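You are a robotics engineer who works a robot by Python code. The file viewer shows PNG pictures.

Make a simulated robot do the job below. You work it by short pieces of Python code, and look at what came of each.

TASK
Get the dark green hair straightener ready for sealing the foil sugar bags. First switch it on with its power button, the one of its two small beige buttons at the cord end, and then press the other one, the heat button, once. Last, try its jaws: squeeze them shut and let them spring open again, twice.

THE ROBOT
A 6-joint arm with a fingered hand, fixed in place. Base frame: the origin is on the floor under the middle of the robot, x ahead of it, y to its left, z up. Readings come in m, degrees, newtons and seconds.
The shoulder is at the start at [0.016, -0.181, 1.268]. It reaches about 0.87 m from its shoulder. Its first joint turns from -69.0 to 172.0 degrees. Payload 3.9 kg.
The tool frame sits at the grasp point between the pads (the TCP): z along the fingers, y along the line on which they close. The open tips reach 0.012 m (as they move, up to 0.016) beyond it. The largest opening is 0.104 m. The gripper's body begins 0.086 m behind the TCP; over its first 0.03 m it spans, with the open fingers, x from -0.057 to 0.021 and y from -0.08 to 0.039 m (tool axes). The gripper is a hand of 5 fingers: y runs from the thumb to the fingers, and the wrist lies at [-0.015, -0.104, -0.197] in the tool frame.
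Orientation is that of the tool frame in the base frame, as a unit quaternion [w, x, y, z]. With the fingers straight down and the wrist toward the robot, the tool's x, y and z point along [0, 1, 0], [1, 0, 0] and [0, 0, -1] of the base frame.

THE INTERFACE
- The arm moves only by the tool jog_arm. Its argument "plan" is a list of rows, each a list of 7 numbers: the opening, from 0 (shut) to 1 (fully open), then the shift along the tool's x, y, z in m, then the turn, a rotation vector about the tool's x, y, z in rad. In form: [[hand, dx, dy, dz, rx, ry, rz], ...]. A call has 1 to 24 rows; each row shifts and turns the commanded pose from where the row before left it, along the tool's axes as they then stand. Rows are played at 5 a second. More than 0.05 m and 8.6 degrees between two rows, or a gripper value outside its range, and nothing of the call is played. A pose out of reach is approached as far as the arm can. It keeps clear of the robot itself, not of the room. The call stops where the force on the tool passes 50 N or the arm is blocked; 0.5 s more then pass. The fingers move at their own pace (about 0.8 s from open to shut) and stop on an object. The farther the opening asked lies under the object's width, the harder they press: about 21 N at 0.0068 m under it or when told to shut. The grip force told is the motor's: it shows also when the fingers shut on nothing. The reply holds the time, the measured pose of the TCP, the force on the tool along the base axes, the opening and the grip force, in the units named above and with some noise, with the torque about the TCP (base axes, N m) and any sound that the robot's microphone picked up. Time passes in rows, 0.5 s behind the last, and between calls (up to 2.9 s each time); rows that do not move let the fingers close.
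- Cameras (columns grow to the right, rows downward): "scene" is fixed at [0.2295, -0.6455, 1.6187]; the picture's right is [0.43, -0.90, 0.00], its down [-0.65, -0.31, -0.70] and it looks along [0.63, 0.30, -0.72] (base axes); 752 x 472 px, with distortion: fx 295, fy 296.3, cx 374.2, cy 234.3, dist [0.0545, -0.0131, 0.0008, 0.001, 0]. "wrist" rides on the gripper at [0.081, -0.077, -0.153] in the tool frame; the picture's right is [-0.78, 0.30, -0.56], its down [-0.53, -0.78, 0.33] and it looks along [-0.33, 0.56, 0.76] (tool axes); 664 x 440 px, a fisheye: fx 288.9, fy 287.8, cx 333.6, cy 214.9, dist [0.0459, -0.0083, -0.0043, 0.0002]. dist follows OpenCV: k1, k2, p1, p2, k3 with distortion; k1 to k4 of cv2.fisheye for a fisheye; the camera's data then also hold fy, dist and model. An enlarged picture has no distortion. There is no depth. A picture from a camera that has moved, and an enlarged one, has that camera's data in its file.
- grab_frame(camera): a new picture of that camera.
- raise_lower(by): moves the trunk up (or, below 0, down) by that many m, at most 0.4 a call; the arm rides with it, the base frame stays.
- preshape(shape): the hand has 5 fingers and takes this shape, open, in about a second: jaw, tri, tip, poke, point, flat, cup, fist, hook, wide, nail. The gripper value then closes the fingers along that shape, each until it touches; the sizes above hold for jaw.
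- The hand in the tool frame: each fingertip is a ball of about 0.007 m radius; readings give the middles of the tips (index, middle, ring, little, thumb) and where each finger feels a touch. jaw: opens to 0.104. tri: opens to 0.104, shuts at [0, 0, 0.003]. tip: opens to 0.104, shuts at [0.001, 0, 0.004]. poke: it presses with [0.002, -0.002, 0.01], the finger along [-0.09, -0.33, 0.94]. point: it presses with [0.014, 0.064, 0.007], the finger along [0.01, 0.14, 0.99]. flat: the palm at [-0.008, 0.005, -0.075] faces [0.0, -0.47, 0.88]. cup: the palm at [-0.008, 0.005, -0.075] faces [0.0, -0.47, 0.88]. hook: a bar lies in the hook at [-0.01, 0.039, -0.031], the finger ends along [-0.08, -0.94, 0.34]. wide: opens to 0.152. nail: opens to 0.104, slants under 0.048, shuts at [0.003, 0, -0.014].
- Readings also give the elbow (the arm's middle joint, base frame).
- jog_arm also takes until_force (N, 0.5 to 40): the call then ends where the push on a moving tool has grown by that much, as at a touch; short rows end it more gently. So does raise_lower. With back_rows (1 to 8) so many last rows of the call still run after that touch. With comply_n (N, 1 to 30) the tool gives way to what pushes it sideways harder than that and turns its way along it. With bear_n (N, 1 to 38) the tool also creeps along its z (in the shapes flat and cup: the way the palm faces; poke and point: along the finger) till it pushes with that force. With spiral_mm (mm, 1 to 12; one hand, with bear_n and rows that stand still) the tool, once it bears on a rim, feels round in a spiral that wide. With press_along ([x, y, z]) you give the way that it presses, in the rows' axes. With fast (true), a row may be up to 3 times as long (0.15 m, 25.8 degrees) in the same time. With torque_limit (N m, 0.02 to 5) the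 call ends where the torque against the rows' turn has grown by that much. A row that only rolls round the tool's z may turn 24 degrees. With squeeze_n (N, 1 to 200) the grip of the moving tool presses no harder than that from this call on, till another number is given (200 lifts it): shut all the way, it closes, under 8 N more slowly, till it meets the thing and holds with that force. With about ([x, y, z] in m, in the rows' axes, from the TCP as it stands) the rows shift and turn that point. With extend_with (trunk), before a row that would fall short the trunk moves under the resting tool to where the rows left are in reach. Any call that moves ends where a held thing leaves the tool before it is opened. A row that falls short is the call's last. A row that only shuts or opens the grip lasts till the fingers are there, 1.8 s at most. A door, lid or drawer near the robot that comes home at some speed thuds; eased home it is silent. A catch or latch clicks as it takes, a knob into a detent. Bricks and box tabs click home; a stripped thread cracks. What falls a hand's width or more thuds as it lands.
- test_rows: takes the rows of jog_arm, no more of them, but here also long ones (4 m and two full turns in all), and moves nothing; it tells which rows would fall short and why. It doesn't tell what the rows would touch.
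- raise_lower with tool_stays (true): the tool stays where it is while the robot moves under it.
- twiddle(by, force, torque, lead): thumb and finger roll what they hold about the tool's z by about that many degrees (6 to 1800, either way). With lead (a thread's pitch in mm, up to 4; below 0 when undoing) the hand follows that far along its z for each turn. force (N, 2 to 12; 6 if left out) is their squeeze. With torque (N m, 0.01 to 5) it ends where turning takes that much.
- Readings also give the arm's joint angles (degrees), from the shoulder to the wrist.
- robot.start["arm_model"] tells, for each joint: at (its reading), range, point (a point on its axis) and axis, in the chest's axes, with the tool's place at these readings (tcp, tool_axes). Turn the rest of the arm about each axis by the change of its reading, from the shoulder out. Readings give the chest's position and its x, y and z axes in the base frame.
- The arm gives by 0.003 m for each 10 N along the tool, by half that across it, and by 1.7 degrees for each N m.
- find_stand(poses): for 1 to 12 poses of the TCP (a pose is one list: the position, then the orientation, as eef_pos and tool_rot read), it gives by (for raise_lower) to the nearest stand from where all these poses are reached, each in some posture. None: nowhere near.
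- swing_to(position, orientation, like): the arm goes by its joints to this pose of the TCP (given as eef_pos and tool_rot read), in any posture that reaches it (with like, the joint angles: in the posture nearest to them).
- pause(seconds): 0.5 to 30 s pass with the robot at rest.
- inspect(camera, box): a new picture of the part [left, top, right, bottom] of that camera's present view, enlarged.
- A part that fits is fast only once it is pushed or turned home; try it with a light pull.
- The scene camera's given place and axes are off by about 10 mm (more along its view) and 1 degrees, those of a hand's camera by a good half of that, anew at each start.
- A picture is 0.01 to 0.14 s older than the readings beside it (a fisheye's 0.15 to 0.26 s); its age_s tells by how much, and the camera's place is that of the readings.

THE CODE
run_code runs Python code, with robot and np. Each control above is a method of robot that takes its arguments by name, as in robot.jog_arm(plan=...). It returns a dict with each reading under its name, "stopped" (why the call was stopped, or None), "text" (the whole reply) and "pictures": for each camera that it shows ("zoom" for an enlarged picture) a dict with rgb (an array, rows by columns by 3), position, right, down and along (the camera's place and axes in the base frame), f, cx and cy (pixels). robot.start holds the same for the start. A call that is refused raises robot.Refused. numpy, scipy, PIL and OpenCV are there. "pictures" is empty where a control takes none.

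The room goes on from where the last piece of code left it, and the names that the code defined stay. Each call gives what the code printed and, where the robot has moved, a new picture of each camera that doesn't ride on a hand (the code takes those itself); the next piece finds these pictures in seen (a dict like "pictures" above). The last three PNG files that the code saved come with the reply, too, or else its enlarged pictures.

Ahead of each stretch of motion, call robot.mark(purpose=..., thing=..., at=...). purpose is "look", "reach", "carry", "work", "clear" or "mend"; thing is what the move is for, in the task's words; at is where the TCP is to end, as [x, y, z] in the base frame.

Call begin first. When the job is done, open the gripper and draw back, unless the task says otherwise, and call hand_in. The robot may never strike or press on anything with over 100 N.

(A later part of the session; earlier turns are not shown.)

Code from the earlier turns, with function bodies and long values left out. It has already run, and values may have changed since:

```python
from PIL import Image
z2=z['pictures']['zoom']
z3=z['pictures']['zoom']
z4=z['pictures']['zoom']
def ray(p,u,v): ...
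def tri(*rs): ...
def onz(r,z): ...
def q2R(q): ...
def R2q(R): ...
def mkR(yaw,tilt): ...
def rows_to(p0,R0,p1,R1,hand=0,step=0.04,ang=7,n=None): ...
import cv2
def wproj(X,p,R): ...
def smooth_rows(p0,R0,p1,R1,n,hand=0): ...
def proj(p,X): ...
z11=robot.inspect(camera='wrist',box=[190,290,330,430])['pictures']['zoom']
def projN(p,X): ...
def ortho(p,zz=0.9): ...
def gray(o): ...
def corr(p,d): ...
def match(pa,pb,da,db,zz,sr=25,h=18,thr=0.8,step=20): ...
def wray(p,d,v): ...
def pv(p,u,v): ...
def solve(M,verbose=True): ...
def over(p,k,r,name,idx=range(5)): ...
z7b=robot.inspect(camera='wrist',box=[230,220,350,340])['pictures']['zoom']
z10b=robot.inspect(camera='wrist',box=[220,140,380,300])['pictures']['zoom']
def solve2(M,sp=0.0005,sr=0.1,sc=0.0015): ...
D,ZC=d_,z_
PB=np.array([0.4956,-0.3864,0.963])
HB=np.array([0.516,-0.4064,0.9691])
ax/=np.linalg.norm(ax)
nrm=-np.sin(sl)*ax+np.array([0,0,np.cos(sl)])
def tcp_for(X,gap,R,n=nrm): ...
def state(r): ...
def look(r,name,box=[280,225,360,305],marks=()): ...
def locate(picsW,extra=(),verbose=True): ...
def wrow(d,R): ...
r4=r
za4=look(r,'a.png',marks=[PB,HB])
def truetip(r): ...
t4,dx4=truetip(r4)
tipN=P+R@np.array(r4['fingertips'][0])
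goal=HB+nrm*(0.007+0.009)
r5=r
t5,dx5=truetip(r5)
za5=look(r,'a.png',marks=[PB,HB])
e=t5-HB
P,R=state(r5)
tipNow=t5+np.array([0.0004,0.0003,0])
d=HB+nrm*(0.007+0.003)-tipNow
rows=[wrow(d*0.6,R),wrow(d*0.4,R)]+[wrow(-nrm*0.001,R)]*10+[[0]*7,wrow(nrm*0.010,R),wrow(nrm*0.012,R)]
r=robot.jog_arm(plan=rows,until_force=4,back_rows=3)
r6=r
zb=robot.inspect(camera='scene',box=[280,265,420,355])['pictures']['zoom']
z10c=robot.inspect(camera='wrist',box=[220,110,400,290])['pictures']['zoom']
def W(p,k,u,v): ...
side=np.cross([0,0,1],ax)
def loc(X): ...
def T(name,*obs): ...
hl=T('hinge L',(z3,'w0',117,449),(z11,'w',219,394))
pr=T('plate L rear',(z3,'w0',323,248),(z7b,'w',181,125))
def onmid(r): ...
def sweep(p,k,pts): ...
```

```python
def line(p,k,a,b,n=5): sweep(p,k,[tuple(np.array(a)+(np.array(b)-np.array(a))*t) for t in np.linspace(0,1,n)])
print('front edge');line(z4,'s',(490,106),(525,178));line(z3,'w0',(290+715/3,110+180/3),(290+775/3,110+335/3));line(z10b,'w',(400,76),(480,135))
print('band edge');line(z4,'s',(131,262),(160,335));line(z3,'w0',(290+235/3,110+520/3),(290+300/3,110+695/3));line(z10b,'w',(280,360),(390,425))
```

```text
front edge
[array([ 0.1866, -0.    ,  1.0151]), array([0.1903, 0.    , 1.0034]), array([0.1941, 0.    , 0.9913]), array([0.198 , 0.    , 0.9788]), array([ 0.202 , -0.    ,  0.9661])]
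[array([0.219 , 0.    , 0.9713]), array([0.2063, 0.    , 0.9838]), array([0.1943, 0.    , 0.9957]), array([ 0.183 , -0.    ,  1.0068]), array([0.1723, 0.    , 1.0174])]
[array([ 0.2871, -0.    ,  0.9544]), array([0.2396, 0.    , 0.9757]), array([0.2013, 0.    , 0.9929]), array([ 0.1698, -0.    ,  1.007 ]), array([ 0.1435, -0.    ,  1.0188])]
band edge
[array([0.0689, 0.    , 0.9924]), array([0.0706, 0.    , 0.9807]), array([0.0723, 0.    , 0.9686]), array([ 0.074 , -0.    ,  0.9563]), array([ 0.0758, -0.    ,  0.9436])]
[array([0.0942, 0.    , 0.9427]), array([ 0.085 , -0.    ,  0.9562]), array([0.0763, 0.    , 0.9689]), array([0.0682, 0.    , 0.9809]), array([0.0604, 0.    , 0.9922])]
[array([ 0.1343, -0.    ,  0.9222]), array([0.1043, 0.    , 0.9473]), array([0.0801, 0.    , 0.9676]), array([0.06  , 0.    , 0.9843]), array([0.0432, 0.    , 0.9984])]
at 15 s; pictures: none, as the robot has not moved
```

```python
def Lw(s_,z_): return np.array([PB[0],PB[1],0])+ax*s_+np.array([0,0,z_])
def arc(deg):
    a=np.radians(deg);u,v=0.2133,0.0679
    return Lw(-0.0645+u*np.cos(a)+v*np.sin(a),0.9285-u*np.sin(a)+v*np.cos(a))
P,R=state(r6);ball=np.array(r6['fingertips'][0]);tipN=P+R@ball
hov=arc(-2.0)
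t=np.linspace(0,1,6);ss=0.5*t+0.5*(3*t**2-2*t**3)
pts=[tipN+(hov-tipN)*k+np.array([0,0,0.008*np.sin(np.pi*k)]) for k in ss]
robot.mark(purpose='reach',thing='upper jaw of the hair straightener',at=[float(v) for v in hov-R@ball])
r=robot.jog_arm(plan=[wrow(b-a,R) for a,b in zip(pts,pts[1:])]);r7=r
print(hov-R@ball);print(r['text'])
assert r['stopped'] is None and np.linalg.norm(r['contact_force'])<3
angs=list(np.arange(-2,10.1,1.2))+list(np.arange(10.4,14.5,0.4))
pts=[arc(a) for a in angs]
down=[wrow(b-a,R) for a,b in zip(pts,pts[1:])];print(len(down))
robot.mark(purpose='work',thing='jaws of the hair straightener',at=[float(v) for v in arc(11.5)-R@ball])
r=robot.jog_arm(plan=down,until_force=6);r8=r
print(r['text']);P8,R8=state(r8);print('tip',loc(P8+R8@np.array(r8['fingertips'][0])))
zb=robot.inspect(camera='scene',box=[335,275,425,340])['pictures']['zoom'];Image.fromarray(zb['rgb']).point(lambda v:int(255*(v/255)**0.7)).save('b.png')
zc=robot.inspect(camera='wrist',box=[230,190,400,360])['pictures']['zoom']; Image.fromarray(zc['rgb']).point(lambda v:int(255*(v/255)**0.7)).save('c.png')
```

```text
[ 0.5993 -0.4897  1.006 ]
t: 16.4
eef_pos: [0.5993, -0.4891, 1.0076]
tool_rot: [0.175, 0.904, 0.384, 0.075]
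contact_force: [-0.6, -0.8, 0.1]
wrist_torque: [-0.02, 0.05, 0.0]
width: 0.0001
gripper_force: 0.0
shape: poke
fingertips: [[0.003, -0.0005, 0.003], [-0.0087, -0.0047, -0.0469], [-0.0245, -0.0074, -0.0549], [-0.0369, -0.0091, -0.0617], [0.0057, -0.0024, -0.0417]]
joint angles: [31.3, 22.3, 0.0, 84.0, -16.5, -68.1, 40.4]
elbow: [0.1975, -0.3069, 1.0188]
joints allow a turn about the tool's z of: [100.0, -130.0]
trunk travel left (down, up): [-0.371, 0.086]
chest position: [-0.0222, -0.0048, 1.2677]
chest axes: [[0.9998, 0.0, -0.0223], [0.0, 1.0, 0.0032], [0.0223, -0.0032, 0.9997]]
21
t: 20.5
eef_pos: [0.6094, -0.4991, 0.9565]
tool_rot: [0.179, 0.902, 0.385, 0.078]
contact_force: [1.1, -0.9, 2.1]
wrist_torque: [0.0, -0.05, 0.06]
width: 0.0001
gripper_force: 0.1
shape: poke
fingertips: [[0.0013, -0.0011, 0.0023], [-0.0087, -0.0047, -0.0469], [-0.0245, -0.0074, -0.0549], [-0.0369, -0.0091, -0.0617], [0.0057, -0.0024, -0.0417]]
touch: [[0.005, 0.0009, 0.0098], -, -, -, -]
joint angles: [30.1, 21.5, 0.0, 75.4, -19.4, -58.7, 44.5]
elbow: [0.1892, -0.3005, 1.0149]
joints allow a turn about the tool's z of: [80.0, -110.0]
trunk travel left (down, up): [-0.371, 0.086]
chest position: [-0.0227, -0.0046, 1.2677]
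chest axes: [[0.9998, 0.0, -0.0219], [0.0, 1.0, 0.0031], [0.0219, -0.0031, 0.9998]]
heard: click
stopped in row 18: the force on the tool changed by as much as was asked; the commanded pose now lies on the row's line, as far along as the tool got
tip [0.16   0.0005 0.954 ]
at 20 s; pictures: scene, b.png, c.png
```

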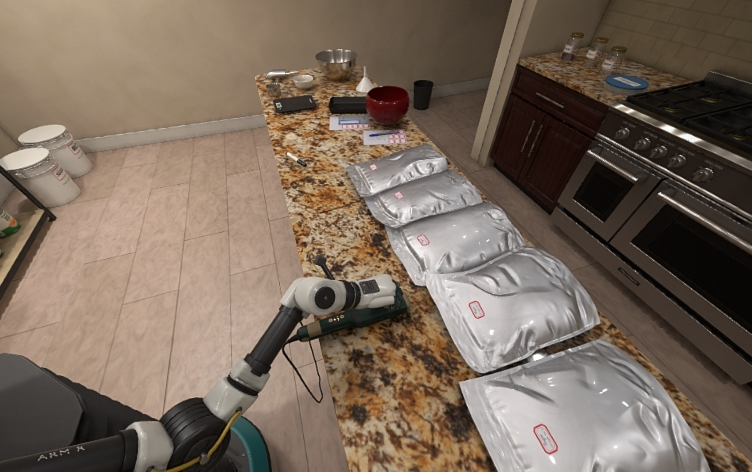

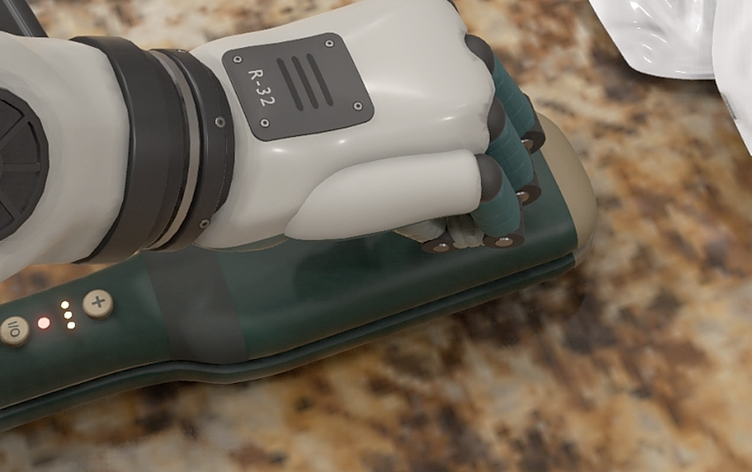

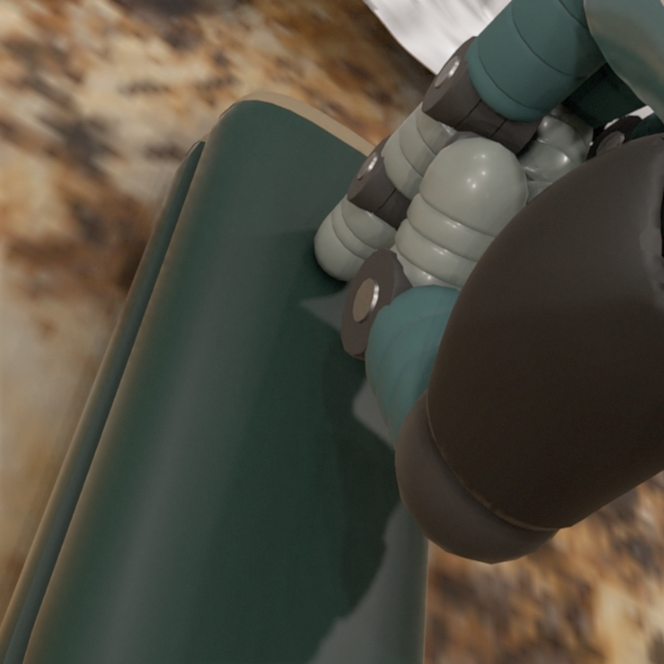

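```python
pts=[arc(a) for a in (11.6,7.5,2.0,-1.8)]
up=[wrow(b-a,R) for a,b in zip(pts,pts[1:])]
robot.mark(purpose='work',thing='jaws of the hair straightener',at=[float(v) for v in arc(-1.8)-R@ball])
r=robot.jog_arm(plan=up);r9=r
print(r['text']);P9,R9=state(r9);print('tip',loc(P9+R9@np.array(r9['fingertips'][0])),loc(arc(-1.8)))
zb=robot.inspect(camera='scene',box=[280,265,420,355])['pictures']['zoom'];Image.fromarray(zb['rgb']).point(lambda v:int(255*(v/255)**0.7)).save('b.png')
```

```text
t: 21.8
eef_pos: [0.5999, -0.4901, 1.0072]
tool_rot: [0.178, 0.902, 0.385, 0.073]
contact_force: [0.0, 0.3, -0.1]
wrist_torque: [-0.02, 0.01, -0.03]
width: 0.0001
gripper_force: 0.1
shape: poke
fingertips: [[0.0021, 0.0, 0.003], [-0.0087, -0.0047, -0.0469], [-0.0245, -0.0074, -0.0549], [-0.0369, -0.0091, -0.0617], [0.0057, -0.0024, -0.0417]]
joint angles: [31.7, 22.2, 0.0, 83.4, -16.8, -67.9, 40.0]
elbow: [0.1966, -0.3071, 1.0198]
joints allow a turn about the tool's z of: [100.0, -120.0]
trunk travel left (down, up): [-0.371, 0.086]
chest position: [-0.0224, -0.0047, 1.2677]
chest axes: [[0.9998, 0.0001, -0.0221], [0.0, 1.0, 0.0031], [0.0221, -0.0031, 0.9998]]
tip [0.1482 0.0011 1.0044] [ 0.1466 -0.      1.0031]
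at 22 s; pictures: scene, b.png
```

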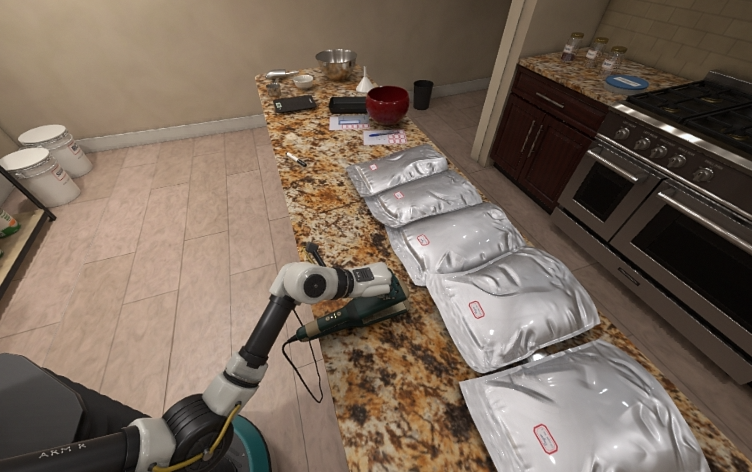

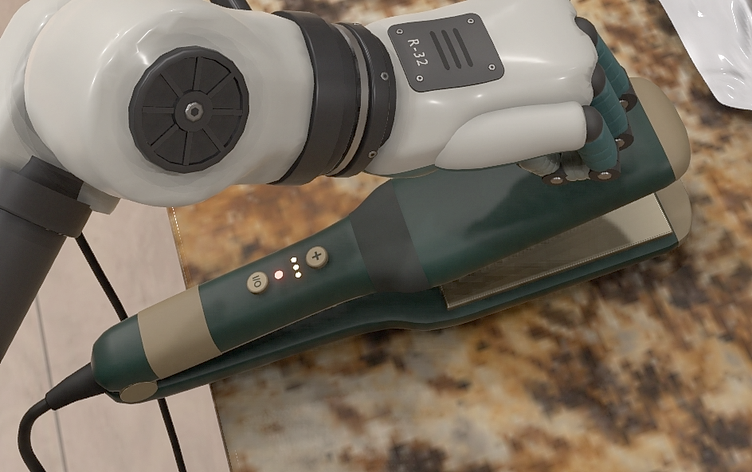

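```python
robot.mark(purpose='work',thing='jaws of the hair straightener',at=[float(v) for v in arc(11.5)-R@ball])
r=robot.jog_arm(plan=down,until_force=6);r10=r
print(r['text']);P8,R8=state(r10);print('tip',loc(P8+R8@np.array(r10['fingertips'][0])))
zb=robot.inspect(camera='scene',box=[335,275,425,340])['pictures']['zoom'];Image.fromarray(zb['rgb']).point(lambda v:int(255*(v/255)**0.7)).save('b.png')
```

```text
t: 25.8
eef_pos: [0.6094, -0.5009, 0.9595]
tool_rot: [0.181, 0.902, 0.385, 0.073]
contact_force: [1.6, 0.5, 3.0]
wrist_torque: [-0.01, -0.05, 0.0]
width: 0.0001
gripper_force: 0.1
shape: poke
fingertips: [[0.0034, -0.0058, 0.0], [-0.0087, -0.0047, -0.0469], [-0.0245, -0.0074, -0.0549], [-0.0369, -0.0091, -0.0617], [0.0057, -0.0024, -0.0417]]
touch: [[0.0054, -0.0053, 0.0084], -, -, -, -]
joint angles: [30.3, 21.5, 0.0, 75.1, -19.6, -58.7, 44.2]
elbow: [0.1929, -0.3004, 1.0139]
joints allow a turn about the tool's z of: [80.0, -110.0]
trunk travel left (down, up): [-0.371, 0.086]
chest position: [-0.0227, -0.0045, 1.2677]
chest axes: [[0.9998, 0.0001, -0.0219], [0.0, 1.0, 0.003], [0.0219, -0.003, 0.9998]]
heard: click
stopped in row 17: the force on the tool changed by as much as was asked; the commanded pose now lies on the row's line, as far along as the tool got
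tip [0.156  0.0012 0.9573]
at 26 s; pictures: scene, b.png
```

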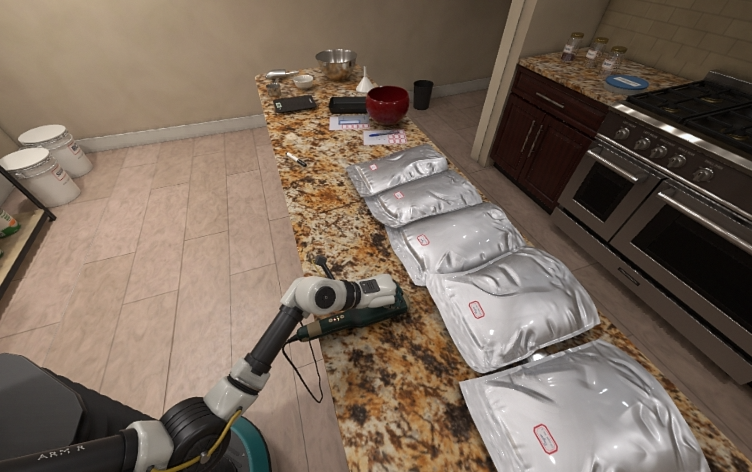

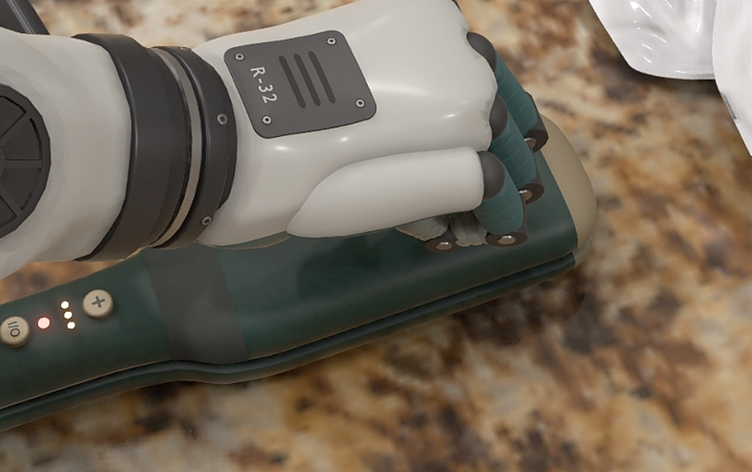

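```python
pts=[arc(a) for a in (11.2,7.5,2.0,-4.0)]
e=pts[-1]
pts+=[e+np.array([0,0,h])-ax*b for h,b in((0.03,0.012),(0.06,0.032),(0.088,0.058),(0.11,0.084),(0.124,0.103),(0.13,0.112))]
rows=[wrow(b-a,R) for a,b in zip(pts,pts[1:])]
for i in range(4,len(rows)): rows[i][0]=1
tr=robot.test_rows(plan=rows)['text'];print(tr)
assert 'every row is in reach' in tr
robot.mark(purpose='clear',thing='hair straightener',at=[float(v) for v in pts[-1]-R@ball])
r=robot.jog_arm(plan=rows);r11=r
print(r['text'])
zb=robot.inspect(camera='scene',box=[270,255,430,375])['pictures']['zoom'];Image.fromarray(zb['rgb']).save('b.png')
zc=robot.grab_frame(camera='wrist')['pictures']['wrist']; Image.fromarray(zc['rgb']).save('c.png')
```

```text
every row is in reach
fingertips at the last pose, as now bent (base frame): [[0.518, -0.403, 1.142], [0.498, -0.401, 1.187], [0.483, -0.408, 1.193], [0.471, -0.414, 1.199], [0.511, -0.392, 1.181]]
t: 27.9
eef_pos: [0.5191, -0.4107, 1.144]
tool_rot: [0.177, 0.903, 0.384, 0.074]
contact_force: [0.3, 0.4, 0.7]
wrist_torque: [0.02, -0.01, 0.01]
width: 0.0001
gripper_force: 0.0
shape: poke
fingertips: [[0.0031, -0.0012, 0.0026], [-0.0087, -0.0047, -0.0469], [-0.0245, -0.0074, -0.0549], [-0.0369, -0.0091, -0.0617], [0.0057, -0.0024, -0.0417]]
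joint angles: [36.7, 16.6, 0.0, 112.7, -20.7, -99.3, 27.0]
elbow: [0.2246, -0.2791, 1.0273]
joints allow a turn about the tool's z of: [60.0, -110.0]
trunk travel left (down, up): [-0.371, 0.086]
chest position: [-0.0227, -0.0032, 1.2683]
chest axes: [[0.9998, 0.0, -0.0219], [0.0, 1.0, 0.0026], [0.0219, -0.0026, 0.9998]]
at 28 s; pictures: scene, b.png, c.png
```

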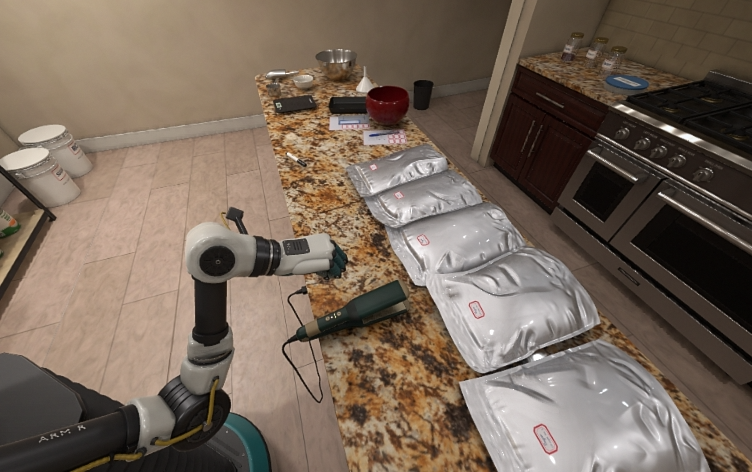

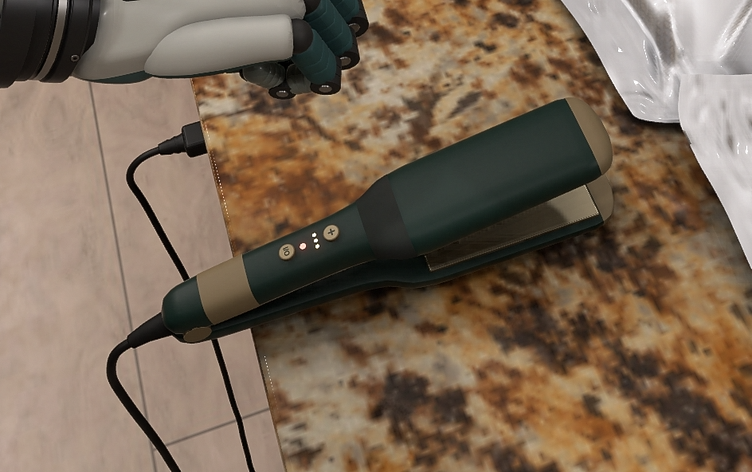

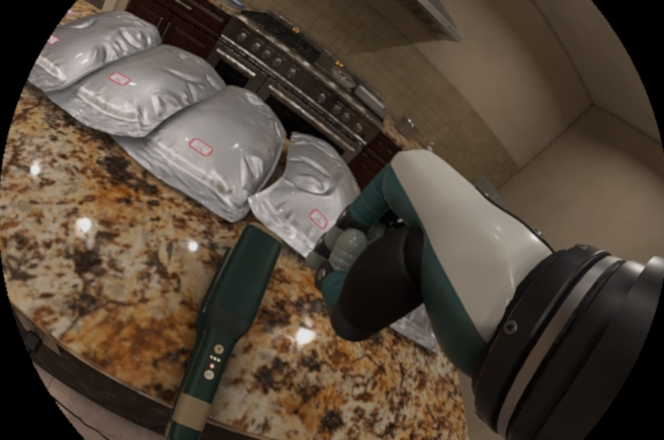

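```python
robot.mark(purpose='clear',thing='hair straightener',at=[float(v) for v in r11['eef_pos']])
r=robot.preshape(shape='jaw');print(r['text'])
zb=robot.inspect(camera='scene',box=[270,255,430,375])['pictures']['zoom'];Image.fromarray(zb['rgb']).save('b.png')
```

```text
t: 28.8
eef_pos: [0.5195, -0.4109, 1.1437]
tool_rot: [0.176, 0.903, 0.386, 0.074]
contact_force: [-0.6, 0.1, -0.4]
wrist_torque: [0.01, 0.01, -0.04]
width: 0.0973
gripper_force: 0.1
shape: jaw
fingertips: [[0.0053, 0.0559, 0.0043], [-0.0114, 0.056, 0.0031], [-0.0266, 0.0521, 0.0023], [-0.0429, 0.0477, -0.0145], [-0.0003, -0.0568, 0.0036]]
joint angles: [36.7, 16.6, 0.0, 112.6, -20.7, -99.4, 27.0]
elbow: [0.2246, -0.2791, 1.0273]
trunk travel left (down, up): [-0.371, 0.086]
chest position: [-0.0226, -0.0034, 1.2683]
chest axes: [[0.9998, 0.0001, -0.022], [0.0, 1.0, 0.0028], [0.022, -0.0028, 0.9998]]
at 29 s; pictures: scene, b.png
```

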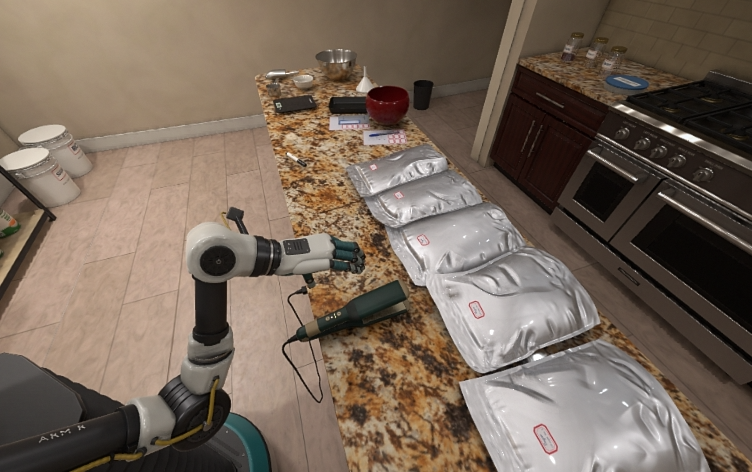

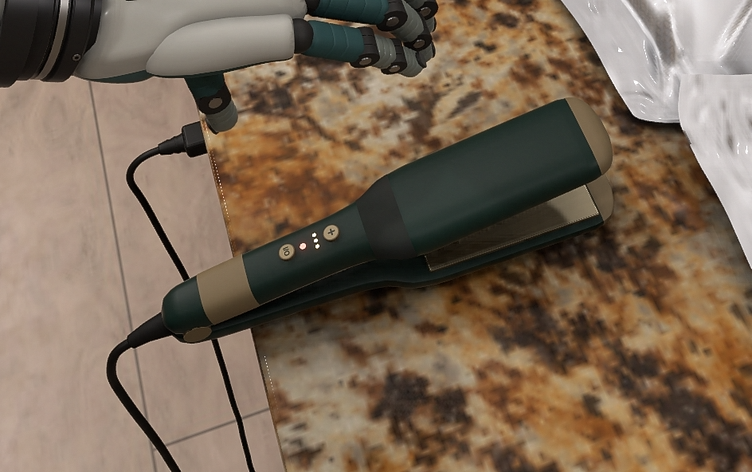

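Request:
hand_in()

```text
Handed in.
```

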